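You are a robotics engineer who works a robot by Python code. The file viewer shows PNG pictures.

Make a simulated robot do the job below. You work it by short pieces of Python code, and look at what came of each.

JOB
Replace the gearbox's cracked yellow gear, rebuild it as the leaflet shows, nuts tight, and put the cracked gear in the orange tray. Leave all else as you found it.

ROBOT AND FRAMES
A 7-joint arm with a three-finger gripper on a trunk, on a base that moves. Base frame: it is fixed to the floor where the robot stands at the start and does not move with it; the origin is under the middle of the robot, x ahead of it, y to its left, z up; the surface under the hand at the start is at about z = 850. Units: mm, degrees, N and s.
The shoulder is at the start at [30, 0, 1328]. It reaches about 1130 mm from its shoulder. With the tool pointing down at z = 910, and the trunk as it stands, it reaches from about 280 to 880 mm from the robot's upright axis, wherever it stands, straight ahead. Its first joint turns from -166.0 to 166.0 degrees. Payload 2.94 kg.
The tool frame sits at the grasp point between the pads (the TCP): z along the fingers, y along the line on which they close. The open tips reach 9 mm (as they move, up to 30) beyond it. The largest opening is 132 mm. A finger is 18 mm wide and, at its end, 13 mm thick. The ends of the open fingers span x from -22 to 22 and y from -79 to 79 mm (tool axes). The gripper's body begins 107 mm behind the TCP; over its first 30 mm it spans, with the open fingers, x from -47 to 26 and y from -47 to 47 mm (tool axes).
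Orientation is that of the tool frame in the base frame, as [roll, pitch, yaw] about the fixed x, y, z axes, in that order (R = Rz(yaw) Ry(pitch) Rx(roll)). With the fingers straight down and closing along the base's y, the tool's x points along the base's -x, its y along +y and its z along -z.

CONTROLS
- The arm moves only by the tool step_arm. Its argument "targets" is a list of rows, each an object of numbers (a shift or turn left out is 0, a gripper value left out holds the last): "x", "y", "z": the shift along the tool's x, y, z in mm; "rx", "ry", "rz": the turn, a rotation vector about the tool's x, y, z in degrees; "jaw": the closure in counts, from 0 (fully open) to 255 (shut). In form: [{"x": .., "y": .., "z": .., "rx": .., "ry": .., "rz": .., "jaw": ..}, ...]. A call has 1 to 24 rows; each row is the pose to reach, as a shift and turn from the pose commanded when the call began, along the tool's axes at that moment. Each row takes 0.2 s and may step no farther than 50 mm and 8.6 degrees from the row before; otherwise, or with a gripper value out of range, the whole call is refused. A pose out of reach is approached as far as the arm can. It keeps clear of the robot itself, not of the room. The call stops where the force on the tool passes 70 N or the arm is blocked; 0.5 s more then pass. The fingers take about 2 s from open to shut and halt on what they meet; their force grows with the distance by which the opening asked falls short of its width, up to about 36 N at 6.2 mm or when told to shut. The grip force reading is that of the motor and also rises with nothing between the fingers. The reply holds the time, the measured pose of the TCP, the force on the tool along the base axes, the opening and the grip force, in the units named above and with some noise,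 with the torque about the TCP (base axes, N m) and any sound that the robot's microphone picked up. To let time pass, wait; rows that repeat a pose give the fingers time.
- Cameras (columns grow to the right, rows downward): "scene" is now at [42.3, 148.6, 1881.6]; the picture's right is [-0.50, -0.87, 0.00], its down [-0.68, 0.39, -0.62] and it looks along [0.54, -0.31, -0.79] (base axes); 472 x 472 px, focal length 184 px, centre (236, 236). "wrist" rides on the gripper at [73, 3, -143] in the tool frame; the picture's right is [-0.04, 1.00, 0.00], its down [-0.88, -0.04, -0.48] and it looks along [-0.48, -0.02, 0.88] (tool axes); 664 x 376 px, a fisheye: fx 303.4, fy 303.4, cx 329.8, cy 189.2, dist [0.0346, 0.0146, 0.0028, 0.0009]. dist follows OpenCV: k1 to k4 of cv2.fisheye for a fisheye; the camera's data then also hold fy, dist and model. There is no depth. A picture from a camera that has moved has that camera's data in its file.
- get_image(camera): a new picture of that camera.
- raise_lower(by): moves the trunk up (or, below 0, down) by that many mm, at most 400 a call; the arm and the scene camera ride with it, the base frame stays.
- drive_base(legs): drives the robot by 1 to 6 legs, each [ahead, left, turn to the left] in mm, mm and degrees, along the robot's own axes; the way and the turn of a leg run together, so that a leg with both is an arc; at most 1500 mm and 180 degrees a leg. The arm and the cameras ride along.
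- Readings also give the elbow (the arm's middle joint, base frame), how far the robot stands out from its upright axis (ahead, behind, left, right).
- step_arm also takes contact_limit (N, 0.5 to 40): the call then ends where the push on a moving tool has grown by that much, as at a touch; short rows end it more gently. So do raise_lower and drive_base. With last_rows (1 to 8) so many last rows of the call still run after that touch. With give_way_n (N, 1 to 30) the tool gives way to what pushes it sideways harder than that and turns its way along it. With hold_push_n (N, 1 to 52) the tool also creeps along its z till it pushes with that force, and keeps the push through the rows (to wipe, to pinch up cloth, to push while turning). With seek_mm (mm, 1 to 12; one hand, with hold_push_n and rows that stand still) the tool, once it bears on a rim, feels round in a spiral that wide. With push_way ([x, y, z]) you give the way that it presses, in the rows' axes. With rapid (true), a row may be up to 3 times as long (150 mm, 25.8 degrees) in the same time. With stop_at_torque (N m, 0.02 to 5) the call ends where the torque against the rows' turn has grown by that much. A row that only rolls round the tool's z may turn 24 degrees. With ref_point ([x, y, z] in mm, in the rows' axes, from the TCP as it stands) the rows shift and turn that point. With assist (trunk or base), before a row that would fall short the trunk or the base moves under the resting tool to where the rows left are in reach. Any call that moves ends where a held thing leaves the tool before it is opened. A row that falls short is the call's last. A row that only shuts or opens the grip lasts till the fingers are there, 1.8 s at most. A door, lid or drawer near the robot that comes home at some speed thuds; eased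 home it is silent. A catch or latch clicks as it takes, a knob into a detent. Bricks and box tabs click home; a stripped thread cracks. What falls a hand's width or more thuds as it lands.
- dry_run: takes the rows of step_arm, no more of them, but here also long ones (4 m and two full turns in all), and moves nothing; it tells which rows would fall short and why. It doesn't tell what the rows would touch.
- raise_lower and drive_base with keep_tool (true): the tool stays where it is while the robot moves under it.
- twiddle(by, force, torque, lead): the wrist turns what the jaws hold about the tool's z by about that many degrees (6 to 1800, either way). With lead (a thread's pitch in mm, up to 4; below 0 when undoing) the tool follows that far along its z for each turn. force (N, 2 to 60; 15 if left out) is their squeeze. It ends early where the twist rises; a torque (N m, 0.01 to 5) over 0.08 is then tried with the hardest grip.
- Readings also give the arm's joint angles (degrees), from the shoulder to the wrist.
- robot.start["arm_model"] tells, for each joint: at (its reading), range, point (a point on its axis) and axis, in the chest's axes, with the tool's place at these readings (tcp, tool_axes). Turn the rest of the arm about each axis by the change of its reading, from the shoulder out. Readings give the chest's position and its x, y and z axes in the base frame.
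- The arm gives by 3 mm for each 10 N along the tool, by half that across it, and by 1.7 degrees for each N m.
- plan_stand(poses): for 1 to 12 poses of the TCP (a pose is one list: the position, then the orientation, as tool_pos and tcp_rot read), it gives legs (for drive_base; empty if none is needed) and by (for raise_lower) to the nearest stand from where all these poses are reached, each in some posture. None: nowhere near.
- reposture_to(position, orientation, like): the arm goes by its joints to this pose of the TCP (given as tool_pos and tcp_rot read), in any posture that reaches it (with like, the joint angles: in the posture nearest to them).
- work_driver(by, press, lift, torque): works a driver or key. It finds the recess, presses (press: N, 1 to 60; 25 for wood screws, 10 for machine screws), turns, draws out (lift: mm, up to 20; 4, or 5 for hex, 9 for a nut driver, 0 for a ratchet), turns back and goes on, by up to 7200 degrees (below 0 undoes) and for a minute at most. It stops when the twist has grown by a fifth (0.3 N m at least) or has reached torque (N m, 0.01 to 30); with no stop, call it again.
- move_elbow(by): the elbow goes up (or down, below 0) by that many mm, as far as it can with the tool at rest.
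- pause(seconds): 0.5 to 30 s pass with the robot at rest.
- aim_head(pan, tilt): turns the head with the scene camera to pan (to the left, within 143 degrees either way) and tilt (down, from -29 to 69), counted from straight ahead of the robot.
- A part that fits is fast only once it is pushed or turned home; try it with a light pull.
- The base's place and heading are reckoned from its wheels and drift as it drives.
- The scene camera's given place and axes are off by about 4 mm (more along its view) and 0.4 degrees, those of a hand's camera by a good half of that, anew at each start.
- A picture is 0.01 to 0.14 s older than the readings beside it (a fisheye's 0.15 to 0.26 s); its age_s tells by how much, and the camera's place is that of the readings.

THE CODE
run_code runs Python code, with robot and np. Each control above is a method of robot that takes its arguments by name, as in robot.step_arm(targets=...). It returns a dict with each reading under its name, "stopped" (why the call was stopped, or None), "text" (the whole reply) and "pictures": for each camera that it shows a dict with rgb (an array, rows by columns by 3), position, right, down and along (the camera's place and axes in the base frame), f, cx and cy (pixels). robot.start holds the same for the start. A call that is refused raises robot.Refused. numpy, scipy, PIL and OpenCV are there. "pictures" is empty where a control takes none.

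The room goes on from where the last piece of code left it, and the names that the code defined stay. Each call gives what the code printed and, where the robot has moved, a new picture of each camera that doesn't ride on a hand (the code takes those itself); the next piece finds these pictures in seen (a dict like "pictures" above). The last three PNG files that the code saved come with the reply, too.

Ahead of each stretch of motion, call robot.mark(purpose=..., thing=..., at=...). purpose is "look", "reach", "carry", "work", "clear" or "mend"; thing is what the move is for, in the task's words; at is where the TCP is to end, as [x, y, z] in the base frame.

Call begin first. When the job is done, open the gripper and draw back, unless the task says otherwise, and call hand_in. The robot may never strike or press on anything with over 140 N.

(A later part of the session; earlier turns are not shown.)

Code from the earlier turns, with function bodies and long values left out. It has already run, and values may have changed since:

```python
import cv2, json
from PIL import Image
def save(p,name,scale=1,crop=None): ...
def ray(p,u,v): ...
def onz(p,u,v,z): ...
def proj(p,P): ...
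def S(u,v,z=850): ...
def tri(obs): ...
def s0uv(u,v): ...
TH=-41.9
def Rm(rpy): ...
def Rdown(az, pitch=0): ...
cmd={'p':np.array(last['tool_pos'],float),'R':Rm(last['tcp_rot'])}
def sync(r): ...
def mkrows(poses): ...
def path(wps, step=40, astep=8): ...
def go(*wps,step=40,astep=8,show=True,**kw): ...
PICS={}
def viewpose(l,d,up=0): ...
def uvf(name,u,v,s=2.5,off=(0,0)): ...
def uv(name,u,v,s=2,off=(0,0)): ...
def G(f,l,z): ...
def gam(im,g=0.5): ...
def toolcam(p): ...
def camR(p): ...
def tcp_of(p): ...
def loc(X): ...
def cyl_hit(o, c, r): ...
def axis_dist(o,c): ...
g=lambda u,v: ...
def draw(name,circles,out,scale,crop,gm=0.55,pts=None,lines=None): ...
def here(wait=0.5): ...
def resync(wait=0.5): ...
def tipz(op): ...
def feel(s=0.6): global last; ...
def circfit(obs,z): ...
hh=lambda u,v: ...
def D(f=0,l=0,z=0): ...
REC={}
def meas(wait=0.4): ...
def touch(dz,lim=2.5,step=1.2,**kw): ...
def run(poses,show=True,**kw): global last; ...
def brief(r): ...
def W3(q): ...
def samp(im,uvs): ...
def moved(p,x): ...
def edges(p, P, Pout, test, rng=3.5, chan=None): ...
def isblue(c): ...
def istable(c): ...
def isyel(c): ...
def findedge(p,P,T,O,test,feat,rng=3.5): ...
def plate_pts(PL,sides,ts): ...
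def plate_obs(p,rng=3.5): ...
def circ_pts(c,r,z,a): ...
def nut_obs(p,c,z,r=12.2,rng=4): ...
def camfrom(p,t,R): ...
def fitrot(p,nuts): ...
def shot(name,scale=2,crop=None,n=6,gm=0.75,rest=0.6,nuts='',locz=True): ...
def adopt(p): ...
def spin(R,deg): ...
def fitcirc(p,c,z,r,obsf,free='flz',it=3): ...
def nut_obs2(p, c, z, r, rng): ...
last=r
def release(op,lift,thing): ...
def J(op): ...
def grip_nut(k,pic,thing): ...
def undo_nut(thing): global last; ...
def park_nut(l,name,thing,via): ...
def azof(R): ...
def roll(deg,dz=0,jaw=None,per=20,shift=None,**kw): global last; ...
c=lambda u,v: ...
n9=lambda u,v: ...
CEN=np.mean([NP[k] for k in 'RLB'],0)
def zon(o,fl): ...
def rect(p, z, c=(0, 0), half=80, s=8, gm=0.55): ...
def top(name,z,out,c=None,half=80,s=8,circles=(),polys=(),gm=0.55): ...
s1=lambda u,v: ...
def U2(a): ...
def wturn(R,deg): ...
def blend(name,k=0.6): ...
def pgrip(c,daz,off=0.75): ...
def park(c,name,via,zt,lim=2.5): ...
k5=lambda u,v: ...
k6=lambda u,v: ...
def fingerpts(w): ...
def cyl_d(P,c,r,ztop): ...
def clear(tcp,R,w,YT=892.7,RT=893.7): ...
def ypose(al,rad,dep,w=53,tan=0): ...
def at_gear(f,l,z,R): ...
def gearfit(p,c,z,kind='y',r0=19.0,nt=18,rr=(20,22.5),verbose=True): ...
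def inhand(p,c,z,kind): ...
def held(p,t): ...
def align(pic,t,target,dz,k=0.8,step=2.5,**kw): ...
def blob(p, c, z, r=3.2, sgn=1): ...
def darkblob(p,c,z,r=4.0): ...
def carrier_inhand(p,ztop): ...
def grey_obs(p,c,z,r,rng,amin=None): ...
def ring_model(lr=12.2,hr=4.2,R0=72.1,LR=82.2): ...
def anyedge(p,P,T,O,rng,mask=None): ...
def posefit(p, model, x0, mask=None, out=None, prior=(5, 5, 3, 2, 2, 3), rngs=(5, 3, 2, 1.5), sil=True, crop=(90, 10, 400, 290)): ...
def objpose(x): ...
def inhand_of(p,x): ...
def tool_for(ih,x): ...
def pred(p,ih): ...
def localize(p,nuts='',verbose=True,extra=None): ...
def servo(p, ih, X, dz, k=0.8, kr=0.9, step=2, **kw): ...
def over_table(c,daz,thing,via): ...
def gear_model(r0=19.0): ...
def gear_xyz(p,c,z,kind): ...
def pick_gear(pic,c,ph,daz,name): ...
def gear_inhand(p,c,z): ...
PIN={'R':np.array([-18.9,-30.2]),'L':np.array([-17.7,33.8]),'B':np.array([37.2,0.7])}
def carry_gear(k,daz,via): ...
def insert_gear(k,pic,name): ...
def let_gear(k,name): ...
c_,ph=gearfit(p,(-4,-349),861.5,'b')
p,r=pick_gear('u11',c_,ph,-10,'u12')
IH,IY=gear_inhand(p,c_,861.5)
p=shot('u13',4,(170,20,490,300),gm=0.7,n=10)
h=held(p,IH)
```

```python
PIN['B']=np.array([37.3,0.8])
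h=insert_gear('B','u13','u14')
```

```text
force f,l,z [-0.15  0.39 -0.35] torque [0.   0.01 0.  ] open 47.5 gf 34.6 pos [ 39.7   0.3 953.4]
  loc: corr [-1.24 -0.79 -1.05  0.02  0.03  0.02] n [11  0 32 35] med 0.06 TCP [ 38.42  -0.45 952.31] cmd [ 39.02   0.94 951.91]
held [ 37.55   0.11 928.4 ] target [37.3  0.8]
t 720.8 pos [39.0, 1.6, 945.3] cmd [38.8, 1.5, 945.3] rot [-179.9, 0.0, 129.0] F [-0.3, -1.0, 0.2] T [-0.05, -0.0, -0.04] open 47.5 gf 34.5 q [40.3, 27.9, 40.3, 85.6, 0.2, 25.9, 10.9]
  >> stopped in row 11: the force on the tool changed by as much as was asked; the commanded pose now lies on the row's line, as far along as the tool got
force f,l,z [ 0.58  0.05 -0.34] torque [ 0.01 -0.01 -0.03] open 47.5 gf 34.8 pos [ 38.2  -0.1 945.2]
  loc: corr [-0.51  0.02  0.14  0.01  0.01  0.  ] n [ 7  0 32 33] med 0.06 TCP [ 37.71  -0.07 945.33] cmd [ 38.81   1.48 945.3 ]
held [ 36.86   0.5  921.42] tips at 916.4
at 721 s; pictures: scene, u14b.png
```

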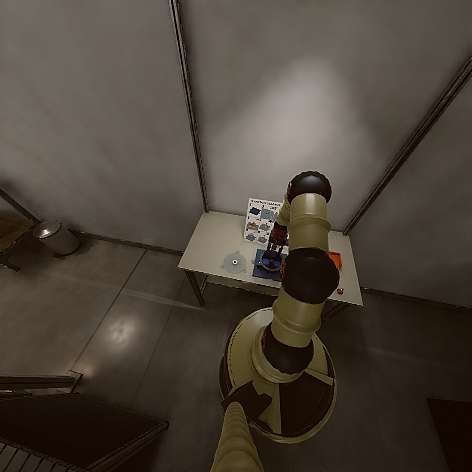

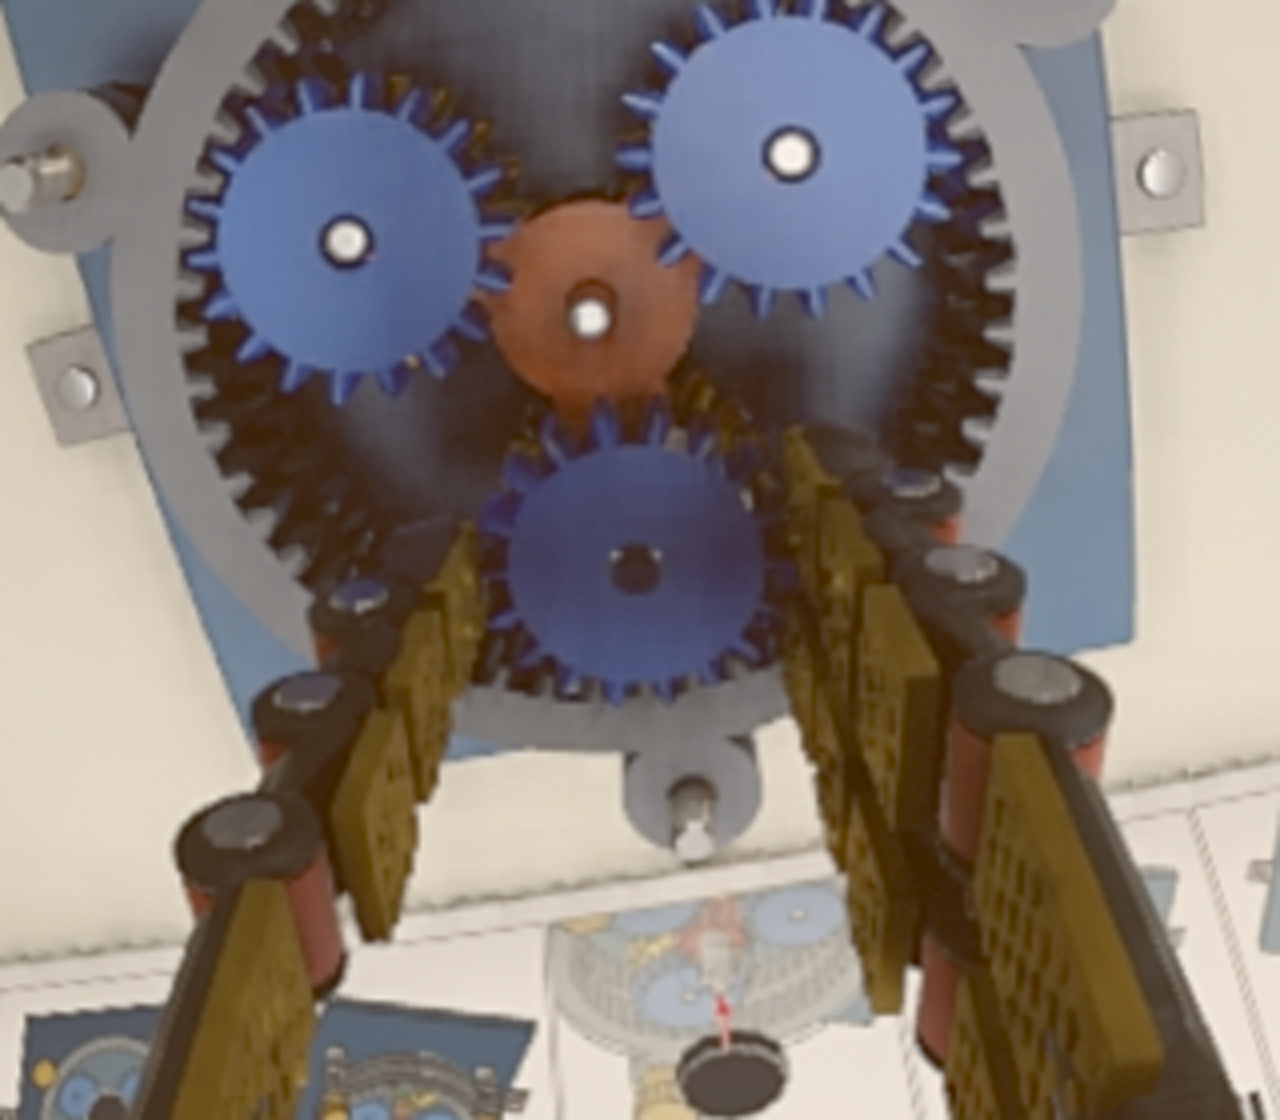

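```python
import inspect
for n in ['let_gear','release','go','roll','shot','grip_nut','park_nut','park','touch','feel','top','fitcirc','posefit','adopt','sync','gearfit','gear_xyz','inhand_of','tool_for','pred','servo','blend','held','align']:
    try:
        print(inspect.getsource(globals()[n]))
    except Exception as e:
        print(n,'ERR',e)
print(cmd, REC.keys(), PICS.keys())
```

```text
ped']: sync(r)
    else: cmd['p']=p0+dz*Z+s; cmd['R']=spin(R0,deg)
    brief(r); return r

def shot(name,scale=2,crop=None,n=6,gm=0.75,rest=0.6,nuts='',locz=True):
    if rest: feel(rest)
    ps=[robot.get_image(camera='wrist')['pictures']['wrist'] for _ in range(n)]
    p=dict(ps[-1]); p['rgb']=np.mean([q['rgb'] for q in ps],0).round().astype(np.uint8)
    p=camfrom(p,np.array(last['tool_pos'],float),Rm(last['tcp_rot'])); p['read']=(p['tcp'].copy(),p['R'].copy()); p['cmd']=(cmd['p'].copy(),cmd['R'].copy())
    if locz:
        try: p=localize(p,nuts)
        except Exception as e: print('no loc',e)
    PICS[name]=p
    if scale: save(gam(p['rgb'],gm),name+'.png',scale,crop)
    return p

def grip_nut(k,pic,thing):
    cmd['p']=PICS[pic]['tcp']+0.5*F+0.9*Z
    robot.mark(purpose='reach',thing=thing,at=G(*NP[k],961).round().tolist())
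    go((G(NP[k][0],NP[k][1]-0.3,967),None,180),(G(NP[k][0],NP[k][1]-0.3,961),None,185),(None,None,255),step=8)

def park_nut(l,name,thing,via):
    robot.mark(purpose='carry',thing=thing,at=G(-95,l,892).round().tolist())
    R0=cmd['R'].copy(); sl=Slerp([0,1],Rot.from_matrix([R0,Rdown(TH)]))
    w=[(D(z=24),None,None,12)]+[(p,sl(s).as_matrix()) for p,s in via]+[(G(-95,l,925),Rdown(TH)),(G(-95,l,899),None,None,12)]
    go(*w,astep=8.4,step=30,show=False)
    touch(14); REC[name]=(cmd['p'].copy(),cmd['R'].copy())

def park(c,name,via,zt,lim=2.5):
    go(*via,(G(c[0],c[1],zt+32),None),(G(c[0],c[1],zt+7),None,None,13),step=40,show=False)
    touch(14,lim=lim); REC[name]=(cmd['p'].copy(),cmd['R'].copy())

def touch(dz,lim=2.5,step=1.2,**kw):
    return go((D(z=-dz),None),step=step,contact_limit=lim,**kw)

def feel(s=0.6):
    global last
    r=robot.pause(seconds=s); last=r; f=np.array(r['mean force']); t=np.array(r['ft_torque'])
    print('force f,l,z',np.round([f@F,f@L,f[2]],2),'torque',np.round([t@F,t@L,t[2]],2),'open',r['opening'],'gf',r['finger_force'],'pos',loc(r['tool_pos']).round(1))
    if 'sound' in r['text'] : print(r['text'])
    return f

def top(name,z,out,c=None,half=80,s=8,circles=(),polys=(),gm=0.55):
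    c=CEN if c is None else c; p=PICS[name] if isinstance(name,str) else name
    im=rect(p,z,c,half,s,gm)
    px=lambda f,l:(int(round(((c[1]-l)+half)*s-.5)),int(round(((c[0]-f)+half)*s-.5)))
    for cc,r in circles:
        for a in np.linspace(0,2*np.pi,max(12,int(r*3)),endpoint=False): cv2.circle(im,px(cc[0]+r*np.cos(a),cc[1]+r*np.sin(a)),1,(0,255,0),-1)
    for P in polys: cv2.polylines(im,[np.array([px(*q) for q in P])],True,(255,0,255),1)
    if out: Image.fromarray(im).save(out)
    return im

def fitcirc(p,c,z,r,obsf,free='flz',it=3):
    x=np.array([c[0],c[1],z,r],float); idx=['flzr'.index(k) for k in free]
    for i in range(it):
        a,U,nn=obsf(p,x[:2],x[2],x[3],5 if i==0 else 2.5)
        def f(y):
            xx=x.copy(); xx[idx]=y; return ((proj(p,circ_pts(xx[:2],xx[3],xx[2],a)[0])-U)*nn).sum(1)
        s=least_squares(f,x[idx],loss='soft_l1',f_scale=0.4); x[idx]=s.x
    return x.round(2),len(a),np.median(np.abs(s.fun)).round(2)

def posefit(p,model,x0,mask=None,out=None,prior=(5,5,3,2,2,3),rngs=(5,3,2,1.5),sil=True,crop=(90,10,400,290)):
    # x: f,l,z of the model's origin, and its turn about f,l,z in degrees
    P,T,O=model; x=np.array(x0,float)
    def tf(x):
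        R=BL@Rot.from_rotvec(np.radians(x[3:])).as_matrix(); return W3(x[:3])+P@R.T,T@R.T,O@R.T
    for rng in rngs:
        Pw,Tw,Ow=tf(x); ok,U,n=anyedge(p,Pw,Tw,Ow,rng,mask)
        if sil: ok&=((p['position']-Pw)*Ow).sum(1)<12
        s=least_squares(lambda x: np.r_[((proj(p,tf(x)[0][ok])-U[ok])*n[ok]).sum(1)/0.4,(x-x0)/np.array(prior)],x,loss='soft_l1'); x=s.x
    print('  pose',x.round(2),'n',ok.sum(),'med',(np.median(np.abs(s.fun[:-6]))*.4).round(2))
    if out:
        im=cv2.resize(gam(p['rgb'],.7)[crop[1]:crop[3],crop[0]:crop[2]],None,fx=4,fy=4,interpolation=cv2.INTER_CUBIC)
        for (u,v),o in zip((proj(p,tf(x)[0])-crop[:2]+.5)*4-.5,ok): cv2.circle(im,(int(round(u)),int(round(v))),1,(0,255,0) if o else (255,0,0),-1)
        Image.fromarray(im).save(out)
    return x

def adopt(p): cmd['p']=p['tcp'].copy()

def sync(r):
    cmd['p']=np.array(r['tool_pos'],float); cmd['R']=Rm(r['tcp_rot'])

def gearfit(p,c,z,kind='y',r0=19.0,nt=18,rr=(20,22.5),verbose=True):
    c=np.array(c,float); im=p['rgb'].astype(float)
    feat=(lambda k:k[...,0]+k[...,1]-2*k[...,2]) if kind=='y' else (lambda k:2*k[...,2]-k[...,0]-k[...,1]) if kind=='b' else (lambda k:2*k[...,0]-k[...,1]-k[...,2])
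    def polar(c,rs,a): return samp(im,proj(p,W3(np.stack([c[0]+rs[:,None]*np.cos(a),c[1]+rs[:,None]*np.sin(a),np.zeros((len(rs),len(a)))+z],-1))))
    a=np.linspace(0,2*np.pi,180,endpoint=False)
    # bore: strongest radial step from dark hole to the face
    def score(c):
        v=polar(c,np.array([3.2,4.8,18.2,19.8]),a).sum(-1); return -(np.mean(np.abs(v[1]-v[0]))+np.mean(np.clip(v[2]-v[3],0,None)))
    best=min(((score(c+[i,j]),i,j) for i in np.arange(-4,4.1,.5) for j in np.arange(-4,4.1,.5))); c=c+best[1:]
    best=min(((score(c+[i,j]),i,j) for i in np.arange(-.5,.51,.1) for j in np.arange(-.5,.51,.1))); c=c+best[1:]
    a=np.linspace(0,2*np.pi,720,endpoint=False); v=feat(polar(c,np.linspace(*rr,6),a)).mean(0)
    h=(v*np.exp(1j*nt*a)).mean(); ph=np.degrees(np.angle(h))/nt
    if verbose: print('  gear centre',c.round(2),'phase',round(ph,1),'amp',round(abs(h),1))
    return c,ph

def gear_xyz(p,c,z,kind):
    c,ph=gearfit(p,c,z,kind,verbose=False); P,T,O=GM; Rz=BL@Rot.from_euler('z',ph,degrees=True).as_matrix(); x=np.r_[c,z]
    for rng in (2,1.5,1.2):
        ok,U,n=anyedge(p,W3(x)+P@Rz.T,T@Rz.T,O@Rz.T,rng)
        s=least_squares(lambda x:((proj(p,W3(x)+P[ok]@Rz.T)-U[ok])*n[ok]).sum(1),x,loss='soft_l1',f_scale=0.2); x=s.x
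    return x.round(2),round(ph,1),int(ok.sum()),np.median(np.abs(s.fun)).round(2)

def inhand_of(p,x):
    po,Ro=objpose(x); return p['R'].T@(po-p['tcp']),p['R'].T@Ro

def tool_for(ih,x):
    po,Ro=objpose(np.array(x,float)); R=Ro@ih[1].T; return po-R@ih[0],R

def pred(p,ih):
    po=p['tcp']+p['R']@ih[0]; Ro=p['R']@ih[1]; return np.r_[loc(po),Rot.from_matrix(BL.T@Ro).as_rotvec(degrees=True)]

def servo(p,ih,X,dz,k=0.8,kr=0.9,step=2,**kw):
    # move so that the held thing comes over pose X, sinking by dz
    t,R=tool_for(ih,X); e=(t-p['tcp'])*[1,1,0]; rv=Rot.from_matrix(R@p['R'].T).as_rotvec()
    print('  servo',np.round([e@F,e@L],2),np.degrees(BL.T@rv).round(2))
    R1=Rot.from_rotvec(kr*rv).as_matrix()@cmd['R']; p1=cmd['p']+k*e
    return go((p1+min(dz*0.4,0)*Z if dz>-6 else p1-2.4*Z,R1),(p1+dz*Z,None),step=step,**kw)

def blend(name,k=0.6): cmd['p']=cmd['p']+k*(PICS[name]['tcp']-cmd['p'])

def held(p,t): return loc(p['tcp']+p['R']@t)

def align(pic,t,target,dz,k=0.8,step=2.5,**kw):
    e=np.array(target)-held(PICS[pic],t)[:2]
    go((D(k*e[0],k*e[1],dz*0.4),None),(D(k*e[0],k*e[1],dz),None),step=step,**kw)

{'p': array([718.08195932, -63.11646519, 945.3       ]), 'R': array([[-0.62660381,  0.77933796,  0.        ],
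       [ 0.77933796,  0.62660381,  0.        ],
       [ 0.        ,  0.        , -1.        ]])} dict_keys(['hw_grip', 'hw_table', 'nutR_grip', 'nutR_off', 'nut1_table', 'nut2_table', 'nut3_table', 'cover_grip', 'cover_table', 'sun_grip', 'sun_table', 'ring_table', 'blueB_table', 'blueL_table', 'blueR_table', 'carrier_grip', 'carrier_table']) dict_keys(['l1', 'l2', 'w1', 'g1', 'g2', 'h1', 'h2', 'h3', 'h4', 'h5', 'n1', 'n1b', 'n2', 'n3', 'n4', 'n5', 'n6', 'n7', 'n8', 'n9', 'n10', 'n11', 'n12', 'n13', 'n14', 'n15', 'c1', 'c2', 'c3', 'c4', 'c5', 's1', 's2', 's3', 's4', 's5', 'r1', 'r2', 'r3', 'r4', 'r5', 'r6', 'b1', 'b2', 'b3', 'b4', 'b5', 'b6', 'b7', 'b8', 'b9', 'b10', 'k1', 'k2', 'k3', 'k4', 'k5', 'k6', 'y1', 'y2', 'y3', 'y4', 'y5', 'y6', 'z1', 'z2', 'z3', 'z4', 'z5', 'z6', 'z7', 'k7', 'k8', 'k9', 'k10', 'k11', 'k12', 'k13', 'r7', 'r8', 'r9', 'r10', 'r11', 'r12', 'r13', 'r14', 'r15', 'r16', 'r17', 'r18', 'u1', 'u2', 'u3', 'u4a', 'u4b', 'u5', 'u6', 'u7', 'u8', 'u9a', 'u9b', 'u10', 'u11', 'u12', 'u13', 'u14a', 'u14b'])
at 721 s; pictures: none, as the robot has not moved
```

```python
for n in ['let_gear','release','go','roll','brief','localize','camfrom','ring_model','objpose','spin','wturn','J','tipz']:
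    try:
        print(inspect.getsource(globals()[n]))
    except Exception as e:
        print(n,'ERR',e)
print({k:(loc(v[0]).round(1),azof(v[1])) for k,v in REC.items()})
```

```text
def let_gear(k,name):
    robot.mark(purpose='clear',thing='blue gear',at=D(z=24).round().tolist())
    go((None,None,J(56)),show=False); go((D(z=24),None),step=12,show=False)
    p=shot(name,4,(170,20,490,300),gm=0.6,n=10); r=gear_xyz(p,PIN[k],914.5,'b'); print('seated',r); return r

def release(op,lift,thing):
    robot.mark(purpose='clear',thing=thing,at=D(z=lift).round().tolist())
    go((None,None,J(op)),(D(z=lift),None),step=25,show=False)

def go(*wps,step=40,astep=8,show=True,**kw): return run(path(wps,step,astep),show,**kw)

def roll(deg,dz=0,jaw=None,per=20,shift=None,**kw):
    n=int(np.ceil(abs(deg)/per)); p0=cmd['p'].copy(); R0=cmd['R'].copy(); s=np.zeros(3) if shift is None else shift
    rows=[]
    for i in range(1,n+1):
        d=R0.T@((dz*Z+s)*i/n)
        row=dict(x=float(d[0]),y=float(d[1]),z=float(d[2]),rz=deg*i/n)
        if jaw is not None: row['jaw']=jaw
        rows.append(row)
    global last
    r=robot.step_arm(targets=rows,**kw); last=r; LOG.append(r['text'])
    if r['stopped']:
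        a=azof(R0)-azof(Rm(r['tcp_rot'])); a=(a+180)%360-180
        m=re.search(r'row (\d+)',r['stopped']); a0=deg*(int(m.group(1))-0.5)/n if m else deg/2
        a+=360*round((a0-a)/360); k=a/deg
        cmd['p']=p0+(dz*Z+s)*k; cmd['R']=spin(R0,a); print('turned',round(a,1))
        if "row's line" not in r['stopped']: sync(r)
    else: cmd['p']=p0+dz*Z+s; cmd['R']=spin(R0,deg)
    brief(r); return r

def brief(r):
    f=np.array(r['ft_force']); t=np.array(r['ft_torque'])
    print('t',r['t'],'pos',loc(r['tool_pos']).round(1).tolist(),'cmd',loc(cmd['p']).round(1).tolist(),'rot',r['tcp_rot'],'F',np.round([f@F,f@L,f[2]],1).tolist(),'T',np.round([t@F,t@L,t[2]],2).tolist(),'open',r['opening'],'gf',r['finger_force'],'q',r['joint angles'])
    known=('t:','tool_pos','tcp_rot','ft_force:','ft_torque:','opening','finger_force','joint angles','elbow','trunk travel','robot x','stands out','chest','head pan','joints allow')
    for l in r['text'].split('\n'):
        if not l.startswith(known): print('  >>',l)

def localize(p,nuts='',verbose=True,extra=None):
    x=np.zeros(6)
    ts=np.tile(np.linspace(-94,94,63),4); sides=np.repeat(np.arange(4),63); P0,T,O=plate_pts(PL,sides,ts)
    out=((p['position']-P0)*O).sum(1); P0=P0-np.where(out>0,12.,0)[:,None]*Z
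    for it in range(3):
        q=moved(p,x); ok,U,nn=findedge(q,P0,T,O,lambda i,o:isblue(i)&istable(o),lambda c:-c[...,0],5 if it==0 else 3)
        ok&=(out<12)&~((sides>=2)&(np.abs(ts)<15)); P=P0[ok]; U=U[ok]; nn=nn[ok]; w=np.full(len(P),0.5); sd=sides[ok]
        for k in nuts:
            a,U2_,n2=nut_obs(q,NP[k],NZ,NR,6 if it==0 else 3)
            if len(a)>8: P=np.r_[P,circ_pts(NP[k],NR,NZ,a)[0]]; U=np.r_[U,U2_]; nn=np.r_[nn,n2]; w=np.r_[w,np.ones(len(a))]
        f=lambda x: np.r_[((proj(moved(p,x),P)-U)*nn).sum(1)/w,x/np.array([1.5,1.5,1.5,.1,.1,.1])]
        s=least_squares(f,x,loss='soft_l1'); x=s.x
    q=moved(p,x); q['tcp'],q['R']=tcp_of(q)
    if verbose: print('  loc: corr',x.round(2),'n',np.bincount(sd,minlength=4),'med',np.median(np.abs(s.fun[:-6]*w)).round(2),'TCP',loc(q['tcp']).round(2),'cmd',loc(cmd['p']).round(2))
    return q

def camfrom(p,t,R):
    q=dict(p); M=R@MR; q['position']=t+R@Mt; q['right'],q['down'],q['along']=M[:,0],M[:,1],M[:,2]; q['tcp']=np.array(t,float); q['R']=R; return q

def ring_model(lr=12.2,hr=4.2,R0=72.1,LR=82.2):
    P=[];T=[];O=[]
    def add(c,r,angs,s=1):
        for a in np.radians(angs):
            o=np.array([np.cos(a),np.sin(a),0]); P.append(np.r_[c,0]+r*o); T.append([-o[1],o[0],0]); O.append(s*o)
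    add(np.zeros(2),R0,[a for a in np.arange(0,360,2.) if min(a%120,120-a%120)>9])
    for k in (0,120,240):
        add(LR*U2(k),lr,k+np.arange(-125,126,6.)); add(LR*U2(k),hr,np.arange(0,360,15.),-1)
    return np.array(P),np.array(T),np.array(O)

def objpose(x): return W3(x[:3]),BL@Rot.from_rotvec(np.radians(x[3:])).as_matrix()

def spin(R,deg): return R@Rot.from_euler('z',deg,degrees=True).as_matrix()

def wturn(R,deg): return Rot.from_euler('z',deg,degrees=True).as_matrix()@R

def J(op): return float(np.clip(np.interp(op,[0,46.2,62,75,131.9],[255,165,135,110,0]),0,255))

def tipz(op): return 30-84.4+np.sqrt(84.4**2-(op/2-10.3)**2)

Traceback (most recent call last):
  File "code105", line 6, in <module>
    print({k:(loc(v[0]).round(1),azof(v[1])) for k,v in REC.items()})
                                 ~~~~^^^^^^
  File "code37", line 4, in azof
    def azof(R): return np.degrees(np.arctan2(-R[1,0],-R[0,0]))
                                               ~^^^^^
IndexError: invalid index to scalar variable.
at 721 s; pictures: none, as the robot has not moved
```

```python
r=let_gear('B','u15')
p=PICS['u15']
for k in 'RL': print(k,gear_xyz(p,PIN[k],914.5,'b'))
top('u15',914.5,'top.png',half=90,s=6)
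```

```text
force f,l,z [-0.22  0.04  0.17] torque [-0.01  0.01 -0.01] open 56.3 gf 0.2 pos [ 39.2  -0.8 969.6]
  loc: corr [-0.84  0.36 -0.88  0.04  0.02  0.01] n [15  0 32 37] med 0.08 TCP [ 38.25  -0.41 968.67] cmd [ 38.81   1.48 969.3 ]
seated (array([ 37.43,   0.89, 914.93]), np.float64(1.2), 53, np.float64(0.13))
R (array([-18.72, -30.1 , 914.82]), np.float64(1.4), 54, np.float64(0.09))
L (array([-17.64,  33.95, 914.77]), np.float64(-0.6), 54, np.float64(0.08))
at 724 s; pictures: scene, u15.png, top.png
```

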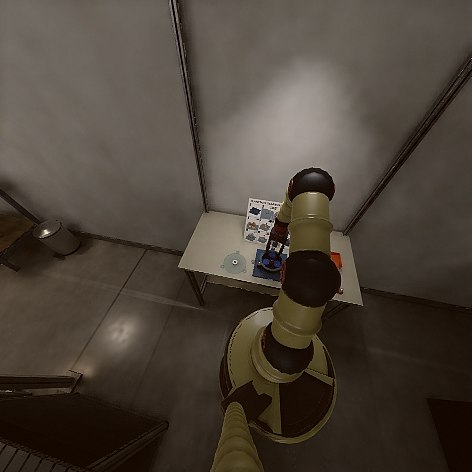

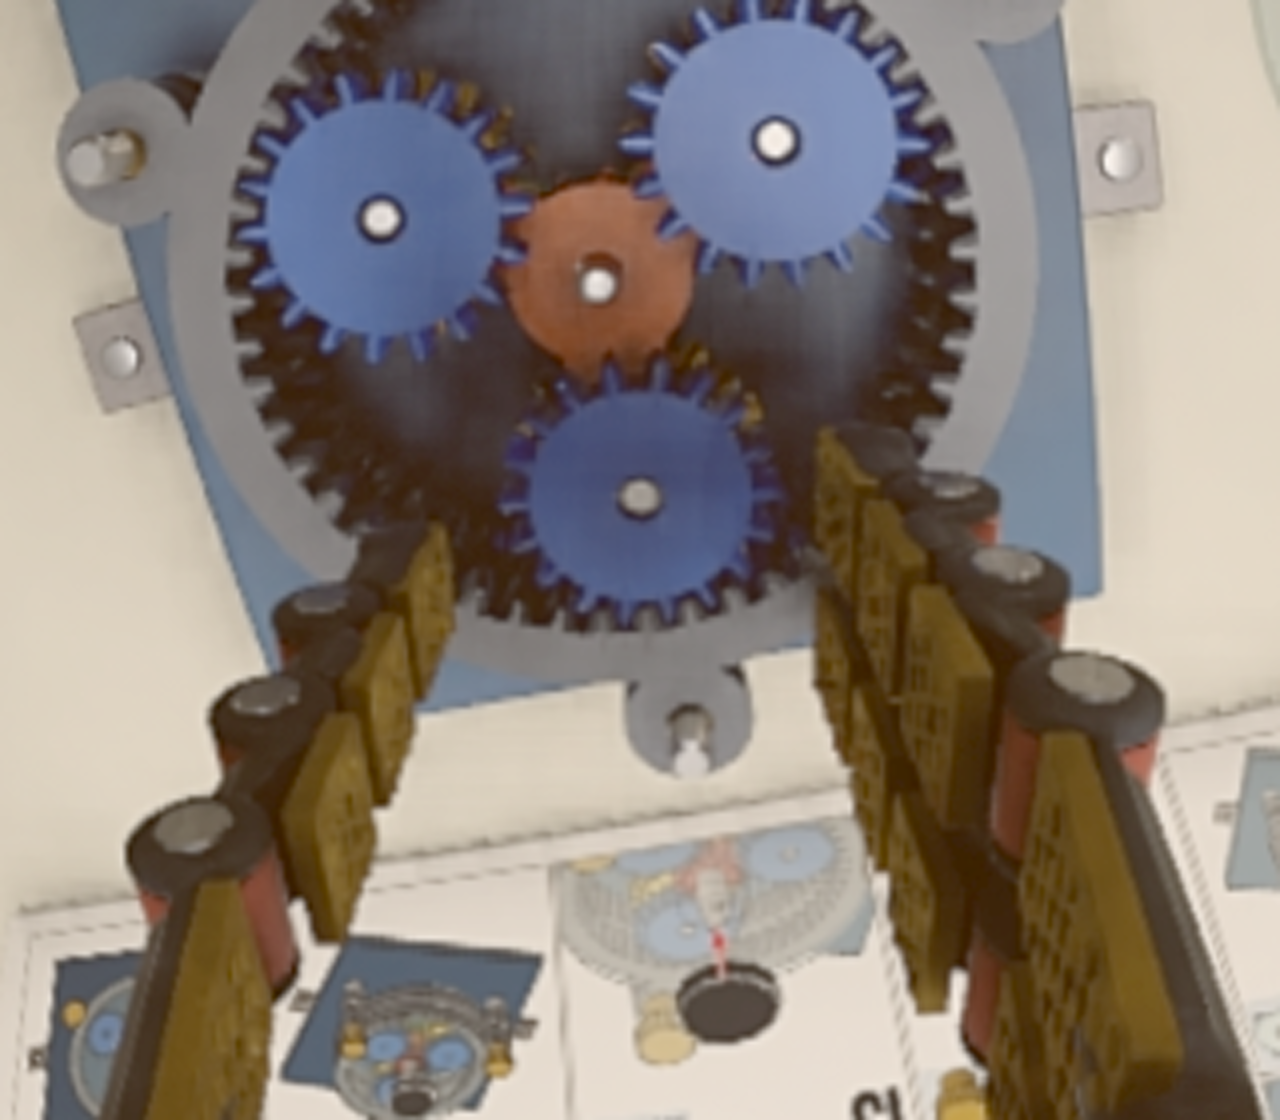

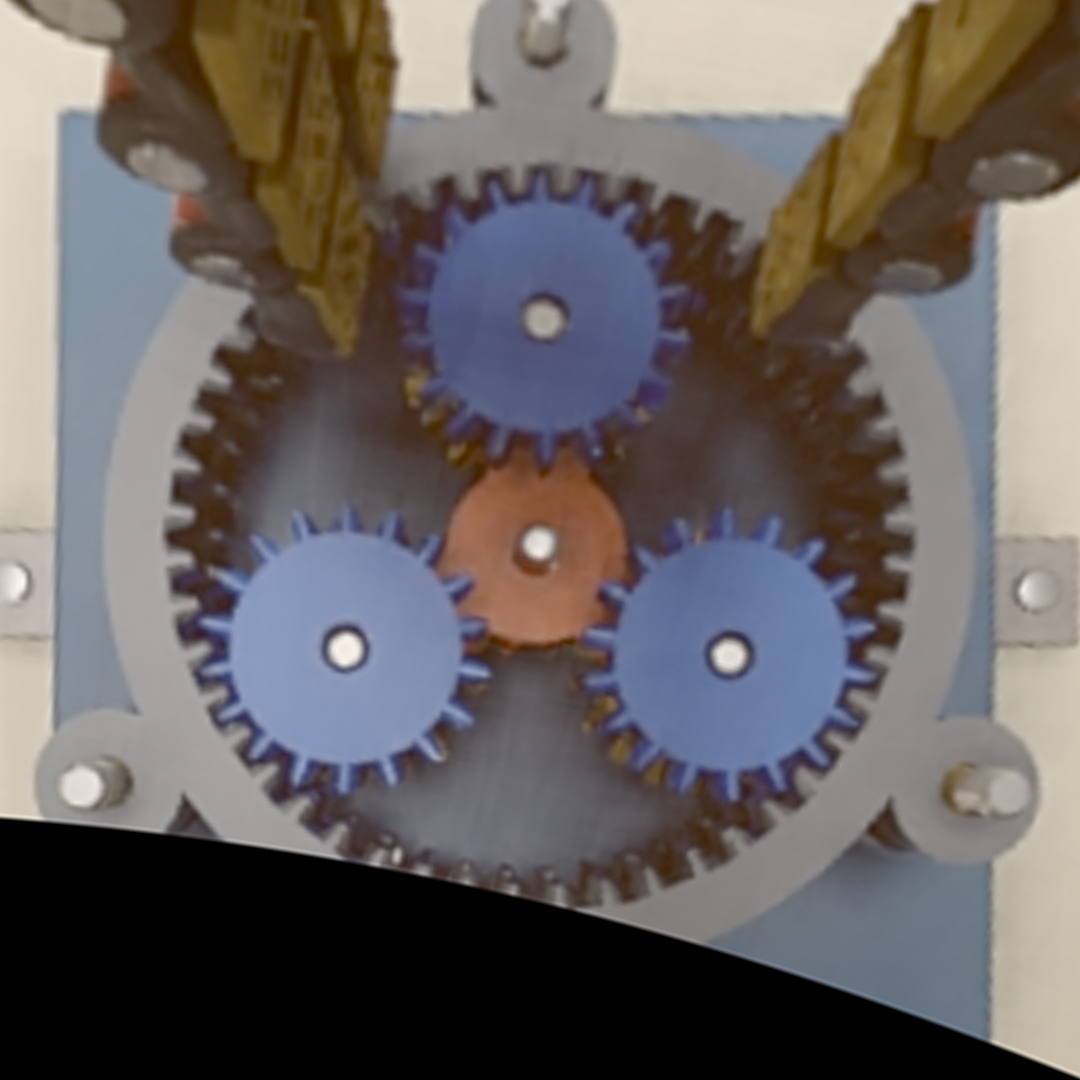

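```python
ims=[]
for n in ['s1','s2','s3','s4','s5']:
    p=PICS[n]; print(n,loc(p['tcp']).round(2),round(azof(p['R']),2), loc(p['cmd'][0]).round(1))
    ims.append(cv2.resize(gam(p['rgb'],.7)[60:290,220:450],None,fx=2.4,fy=2.4,interpolation=cv2.INTER_CUBIC))
ims.append(np.zeros_like(ims[0]))
Image.fromarray(np.vstack([np.hstack(ims[:3]),np.hstack(ims[3:])])).save('old.png')
for k in ['sun_grip','sun_table','cover_grip','cover_table','hw_grip','hw_table','nut1_table','nut2_table','nut3_table']:
    try: print(k,loc(REC[k][0]).round(2),round(azof(REC[k][1]),2))
    except Exception as e: print(k,REC[k])
```

```text
s1 [  8.97   0.08 982.08] -41.75 [  8.    1.5 982. ]
s2 [ -0.09   0.71 949.79] -41.77 [  0.4   0.9 950.5]
s3 [ -0.18   0.99 949.12] -41.75 [  0.4   0.9 950.5]
s4 [ -0.94   0.34 990.37] -41.79 [  0.4   0.9 990.5]
s5 [ -86.95 -407.85  897.4 ] -41.9 [ -88.  -408.   897.4]
sun_grip {'position': array([ 636.14262719,   14.09125845, 1091.67865211]), 'right': array([0.69819944, 0.71587774, 0.00605071]), 'down': array([ 0.62523606, -0.61386936,  0.4819173 ]), 'along': array([ 0.34870821, -0.33269127, -0.87619582]), 'f': 303.4, 'cx': 329.8, 'cy': 189.2, 'fy': 303.4, 'dist': array([0.0346, 0.0146, 0.0028, 0.0009]), 'model': 'fisheye', 'age_s': 0.231, 'rgb': array([[[0, 0, 0],
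        [1, 1, 1],
        [0, 0, 0],
        ...,
        [0, 0, 0],
        [0, 0, 0],
        [0, 1, 0]],

       [[0, 0, 0],
        [0, 1, 0],
        [0, 0, 0],
        ...,
        [0, 0, 0],
        [0, 0, 0],
        [0, 1, 0]],

       [[0, 0, 0],
        [0, 0, 0],
        [0, 0, 0],
        ...,
        [0, 0, 0],
        [0, 1, 0],
        [0, 0, 0]],

       ...,

       [[0, 0, 0],
        [0, 0, 0],
        [0, 0, 0],
        ...,
        [0, 0, 0],
        [0, 0, 0],
        [0, 0, 0]],

       [[0, 0, 1],
        [0, 1, 1],
        [0, 0, 0],
        ...,
        [0, 0, 0],
        [0, 0, 0],
        [0, 1, 0]],

       [[0, 0, 0],
        [0, 1, 0],
        [0, 0, 0],
        ...,
        [0, 0, 0],
        [0, 0, 0],
        [1, 2, 1]]], shape=(376, 664, 3), dtype=uint8), 'tcp': array([688.72258073, -37.44474909, 949.11725658]), 'R': array([[-0.74603615,  0.66589474,  0.00377439],
       [ 0.66589304,  0.74604487, -0.00187474],
       [-0.00406424,  0.00111472, -0.99999112]]), 'read': (array([689. , -37.8, 948.8]), array([[-0.74430701,  0.667827  ,  0.00376372],
       [ 0.66782849,  0.74431448, -0.0010321 ],
       [-0.00349065,  0.00174532, -0.99999238]])), 'cmd': (array([689.14472611, -37.8883822 , 950.5       ]), array([[-0.74431155,  0.66783256,  0.        ],
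       [ 0.66783256,  0.74431155,  0.        ],
       [ 0.        ,  0.        , -1.        ]]))}
sun_table [ -88.  -408.   897.4] -41.9
cover_grip {'position': array([ 635.96022874,   12.69504962, 1094.16423051]), 'right': array([0.70107217, 0.71301618, 0.01028306]), 'down': array([ 0.62099464, -0.61755349,  0.48269385]), 'along': array([ 0.35051886, -0.3320175 , -0.87572879]), 'f': 303.4, 'cx': 329.8, 'cy': 189.2, 'fy': 303.4, 'dist': array([0.0346, 0.0146, 0.0028, 0.0009]), 'model': 'fisheye', 'age_s': 0.255, 'rgb': array([[[0, 0, 0],
        [0, 0, 0],
        [0, 0, 0],
        ...,
        [0, 0, 0],
        [0, 0, 0],
        [1, 1, 1]],

       [[0, 0, 0],
        [0, 0, 0],
        [0, 0, 0],
        ...,
        [0, 0, 0],
        [1, 0, 0],
        [0, 0, 0]],

       [[0, 0, 0],
        [0, 0, 0],
        [0, 0, 0],
        ...,
        [0, 1, 0],
        [0, 0, 0],
        [0, 0, 0]],

       ...,

       [[0, 0, 0],
        [0, 0, 0],
        [0, 0, 0],
        ...,
        [0, 1, 0],
        [0, 0, 0],
        [0, 0, 0]],

       [[0, 0, 0],
        [0, 0, 0],
        [0, 0, 0],
        ...,
        [0, 0, 0],
        [0, 0, 0],
        [0, 0, 0]],

       [[0, 1, 1],
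        [0, 1, 0],
        [0, 0, 0],
        ...,
        [0, 0, 0],
        [0, 0, 1],
        [0, 1, 1]]], shape=(376, 664, 3), dtype=uint8), 'tcp': array([688.8453738 , -38.71445843, 951.67006572]), 'R': array([[-0.74330839,  0.6689082 ,  0.00737981],
       [ 0.66892904,  0.7433261 ,  0.00049303],
       [-0.00515582,  0.00530304, -0.99997265]]), 'read': (array([689. , -39.2, 952. ]), array([[-0.74313464,  0.66910106,  0.00739457],
       [ 0.66912143,  0.74315298,  0.00038758],
       [-0.00523596,  0.00523589, -0.99997258]])), 'cmd': (array([688.97852016, -36.12702602, 952.6       ]), array([[-0.74431155,  0.66783256,  0.        ],
       [ 0.66783256,  0.74431155,  0.        ],
       [ 0.        ,  0.        , -1.        ]]))}
cover_table [-35.  225.  886.1] -41.9
hw_grip [  1.4   1.8 972.3] -41.9
hw_table [ -89.7 -340.   885.1] -41.9
nut1_table [ -95.  -270.   892.3] -41.9
nut2_table [ -95.  -215.   892.4] -41.9
nut3_table [ -95.  -162.   891.3] -41.9
at 724 s; pictures: old.png
```

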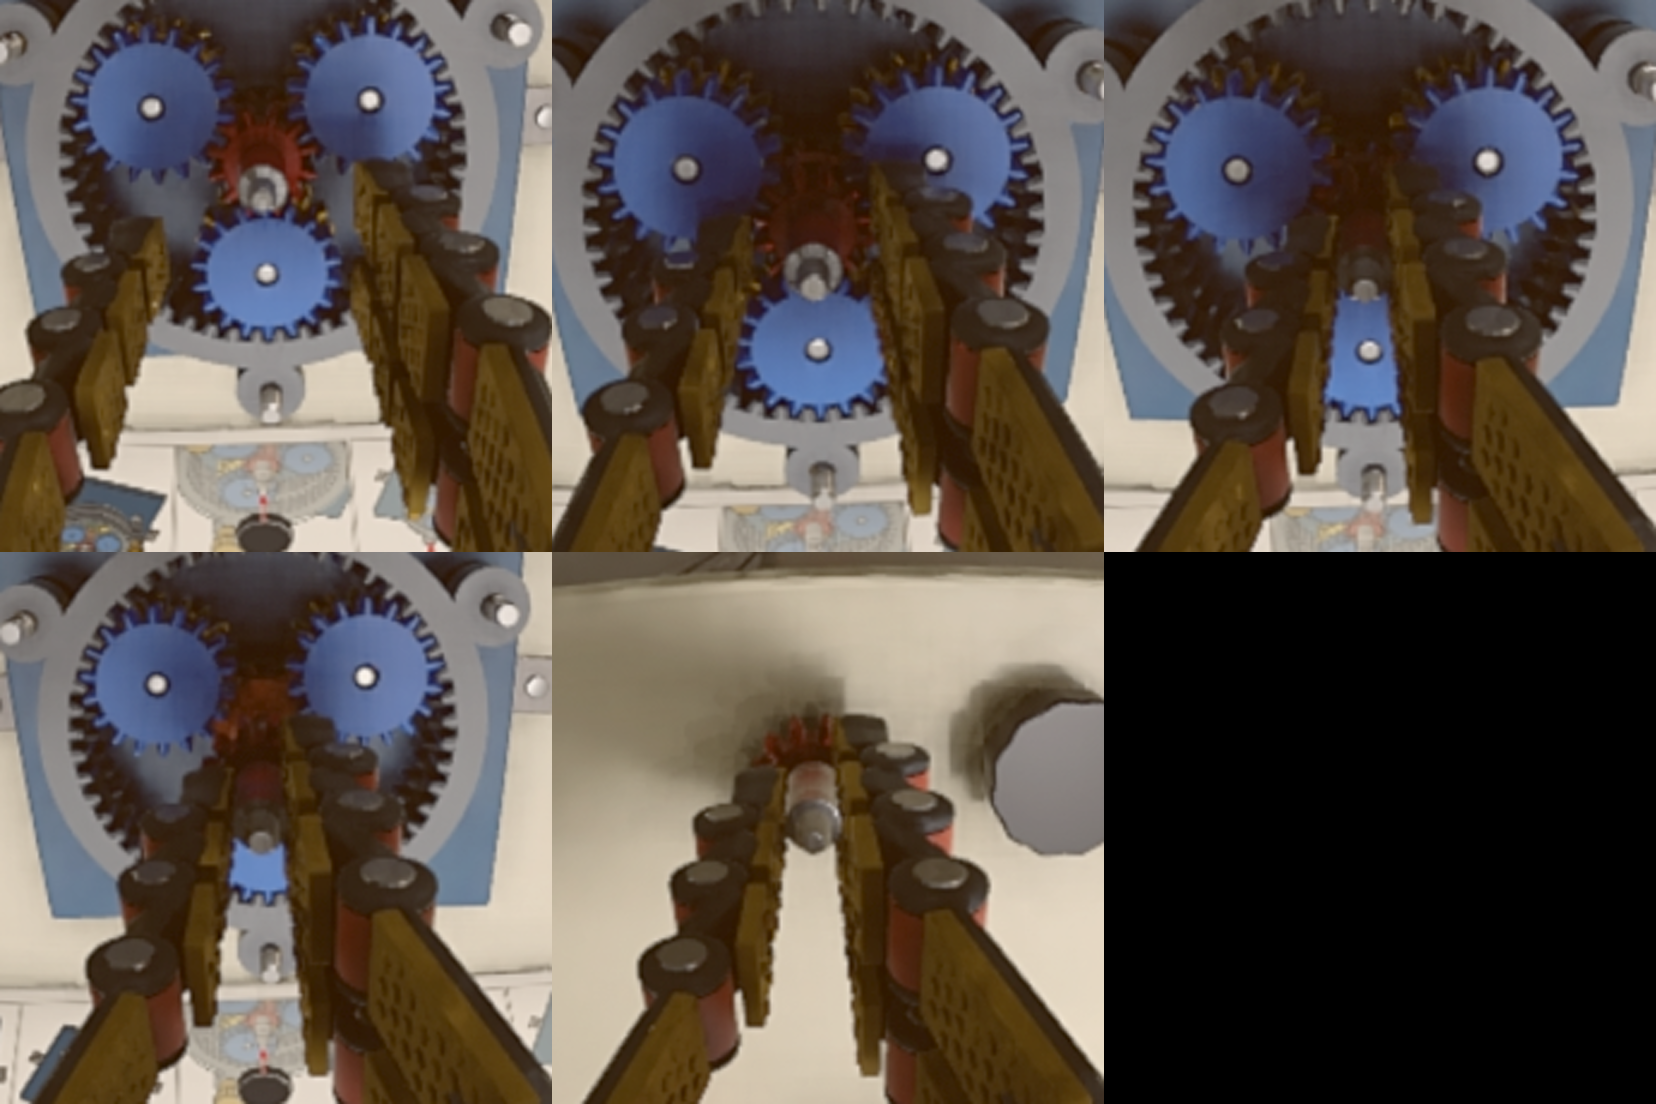

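```python
robot.mark(purpose='reach',thing='red sun gear',at=G(-87,-408,897.4).round().tolist())
go((G(10,-80,985),Rdown(TH),J(40)),(G(-70,-340,975),None,J(32)),(G(-87.5,-408,950),None),(G(-87.5,-408,928),None,None,14),step=45)
p=shot('s6',4,(220,40,450,260),n=10,locz=False)
print(gearfit(p,(-86.4,-407.3),850.5+12,'r',nt=12,rr=(12,15)))
top('s6',862.5,'top.png',c=np.array([-86.4,-407.3]),half=40,s=12)
```

```text
t 726.7 pos [-87.3, -407.5, 928.1] cmd [-87.5, -408.0, 928.0] rot [179.9, -0.1, 138.0] F [-0.7, 0.9, 0.1] T [-0.02, -0.01, 0.0] open 32.9 gf 0.0 q [84.7, 32.3, 39.3, 81.1, 0.3, 27.1, -42.7]
force f,l,z [-0.1   0.26 -0.25] torque [ 0.01 -0.    0.03] open 32.9 gf 0.1 pos [ -87.3 -407.1  928.4]
  gear centre [ -82.2 -403.1] phase 9.2 amp 1.5
(array([ -82.2, -403.1]), np.float64(9.185306307546105))
at 727 s; pictures: scene, s6.png, top.png
```

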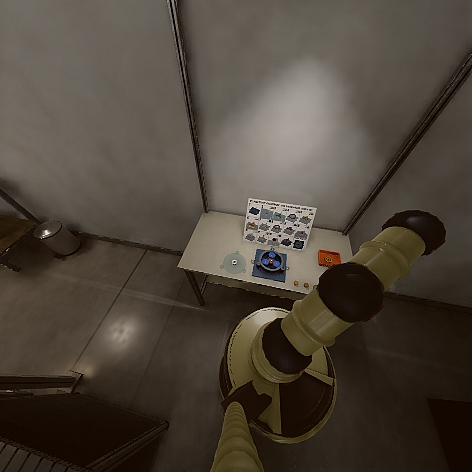

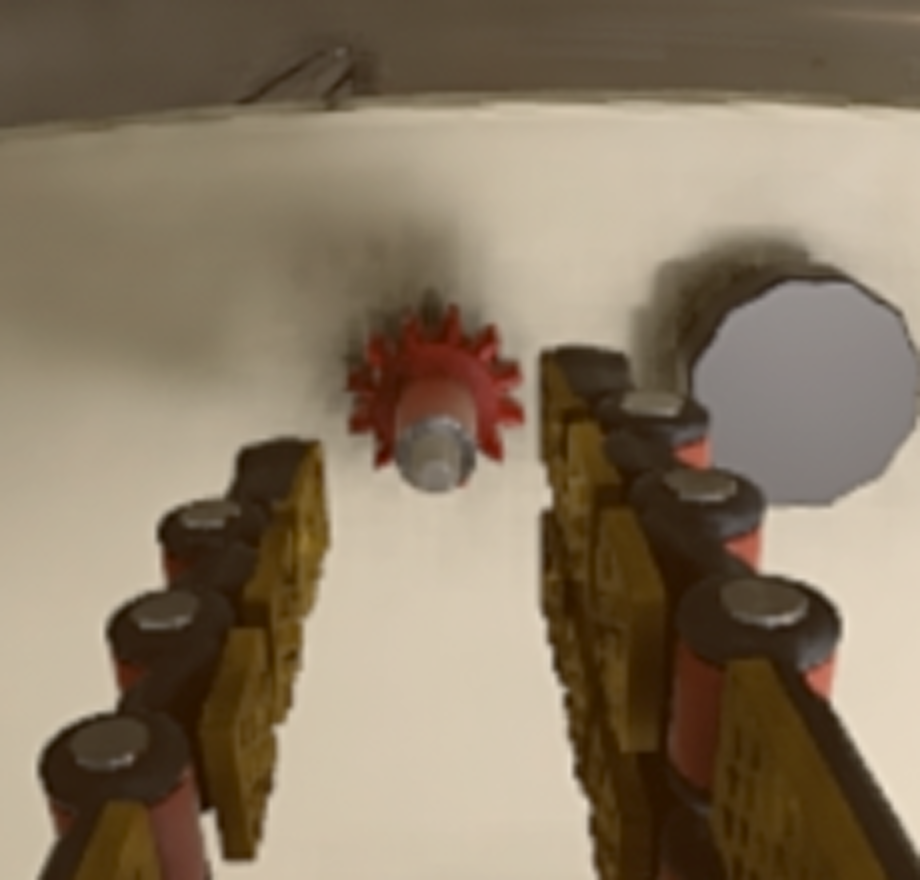

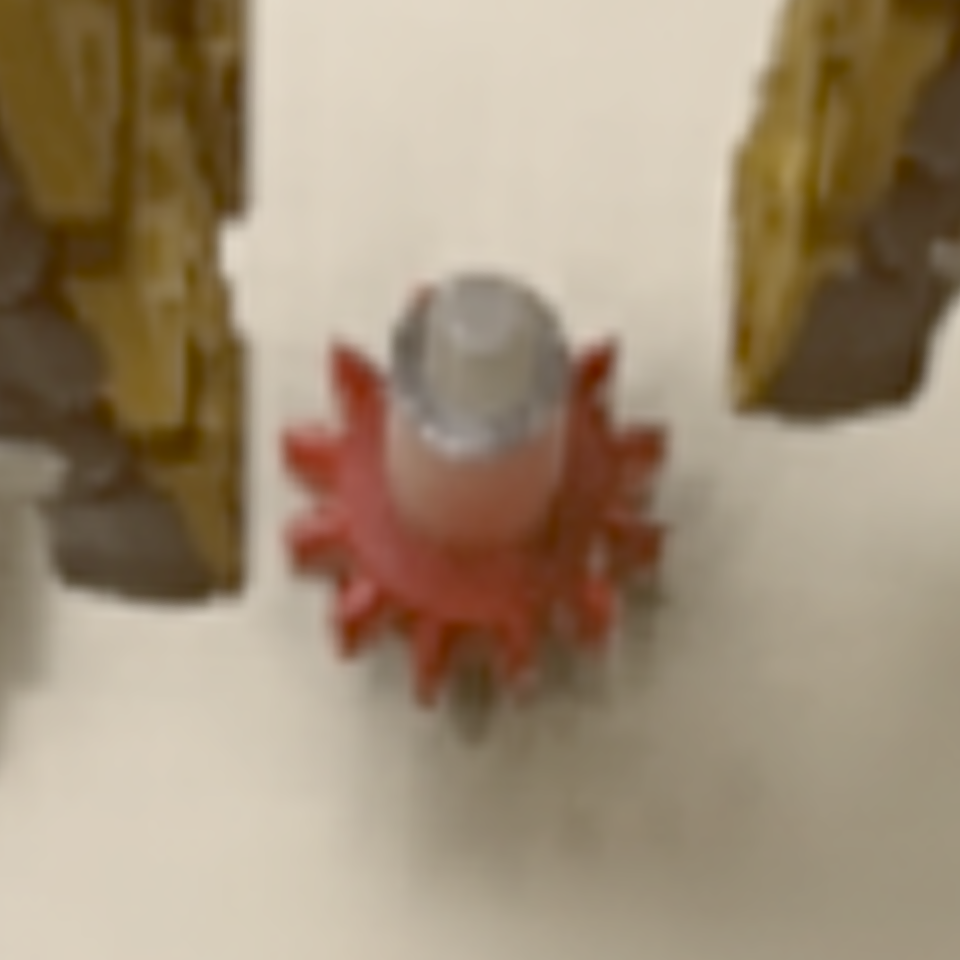

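```python
go((G(-87.3,-408,908),None,J(26)),(G(-87.3,-408,897.2),None,J(24)),step=11,show=False)
go((None,None,255))
p=shot('s7',4,(220,40,450,260),n=10,locz=False)
a=PICS['s5']['rgb'];b=p['rgb']
Image.fromarray(np.hstack([cv2.resize(gam(x,.6)[100:220,290:380],None,fx=7,fy=7,interpolation=cv2.INTER_CUBIC) for x in (PICS['s3']['rgb'],a,b)])).save('cmp.png')
```

```text
t 729.7 pos [-87.5, -410.6, 895.9] cmd [-87.3, -408.0, 897.2] rot [179.8, 0.3, 137.9] F [0.8, 0.2, -0.1] T [0.0, 0.0, 0.03] open 12.3 gf 35.6 q [85.0, 35.9, 39.8, 78.8, 0.9, 25.2, -43.5]
  >> mean force: [0.12, -0.06, 0.09]
force f,l,z [ 0.01  0.02 -0.13] torque [0.   0.   0.02] open 12.3 gf 36.3 pos [ -87.5 -410.6  896. ]
at 730 s; pictures: scene, s7.png, cmp.png
```

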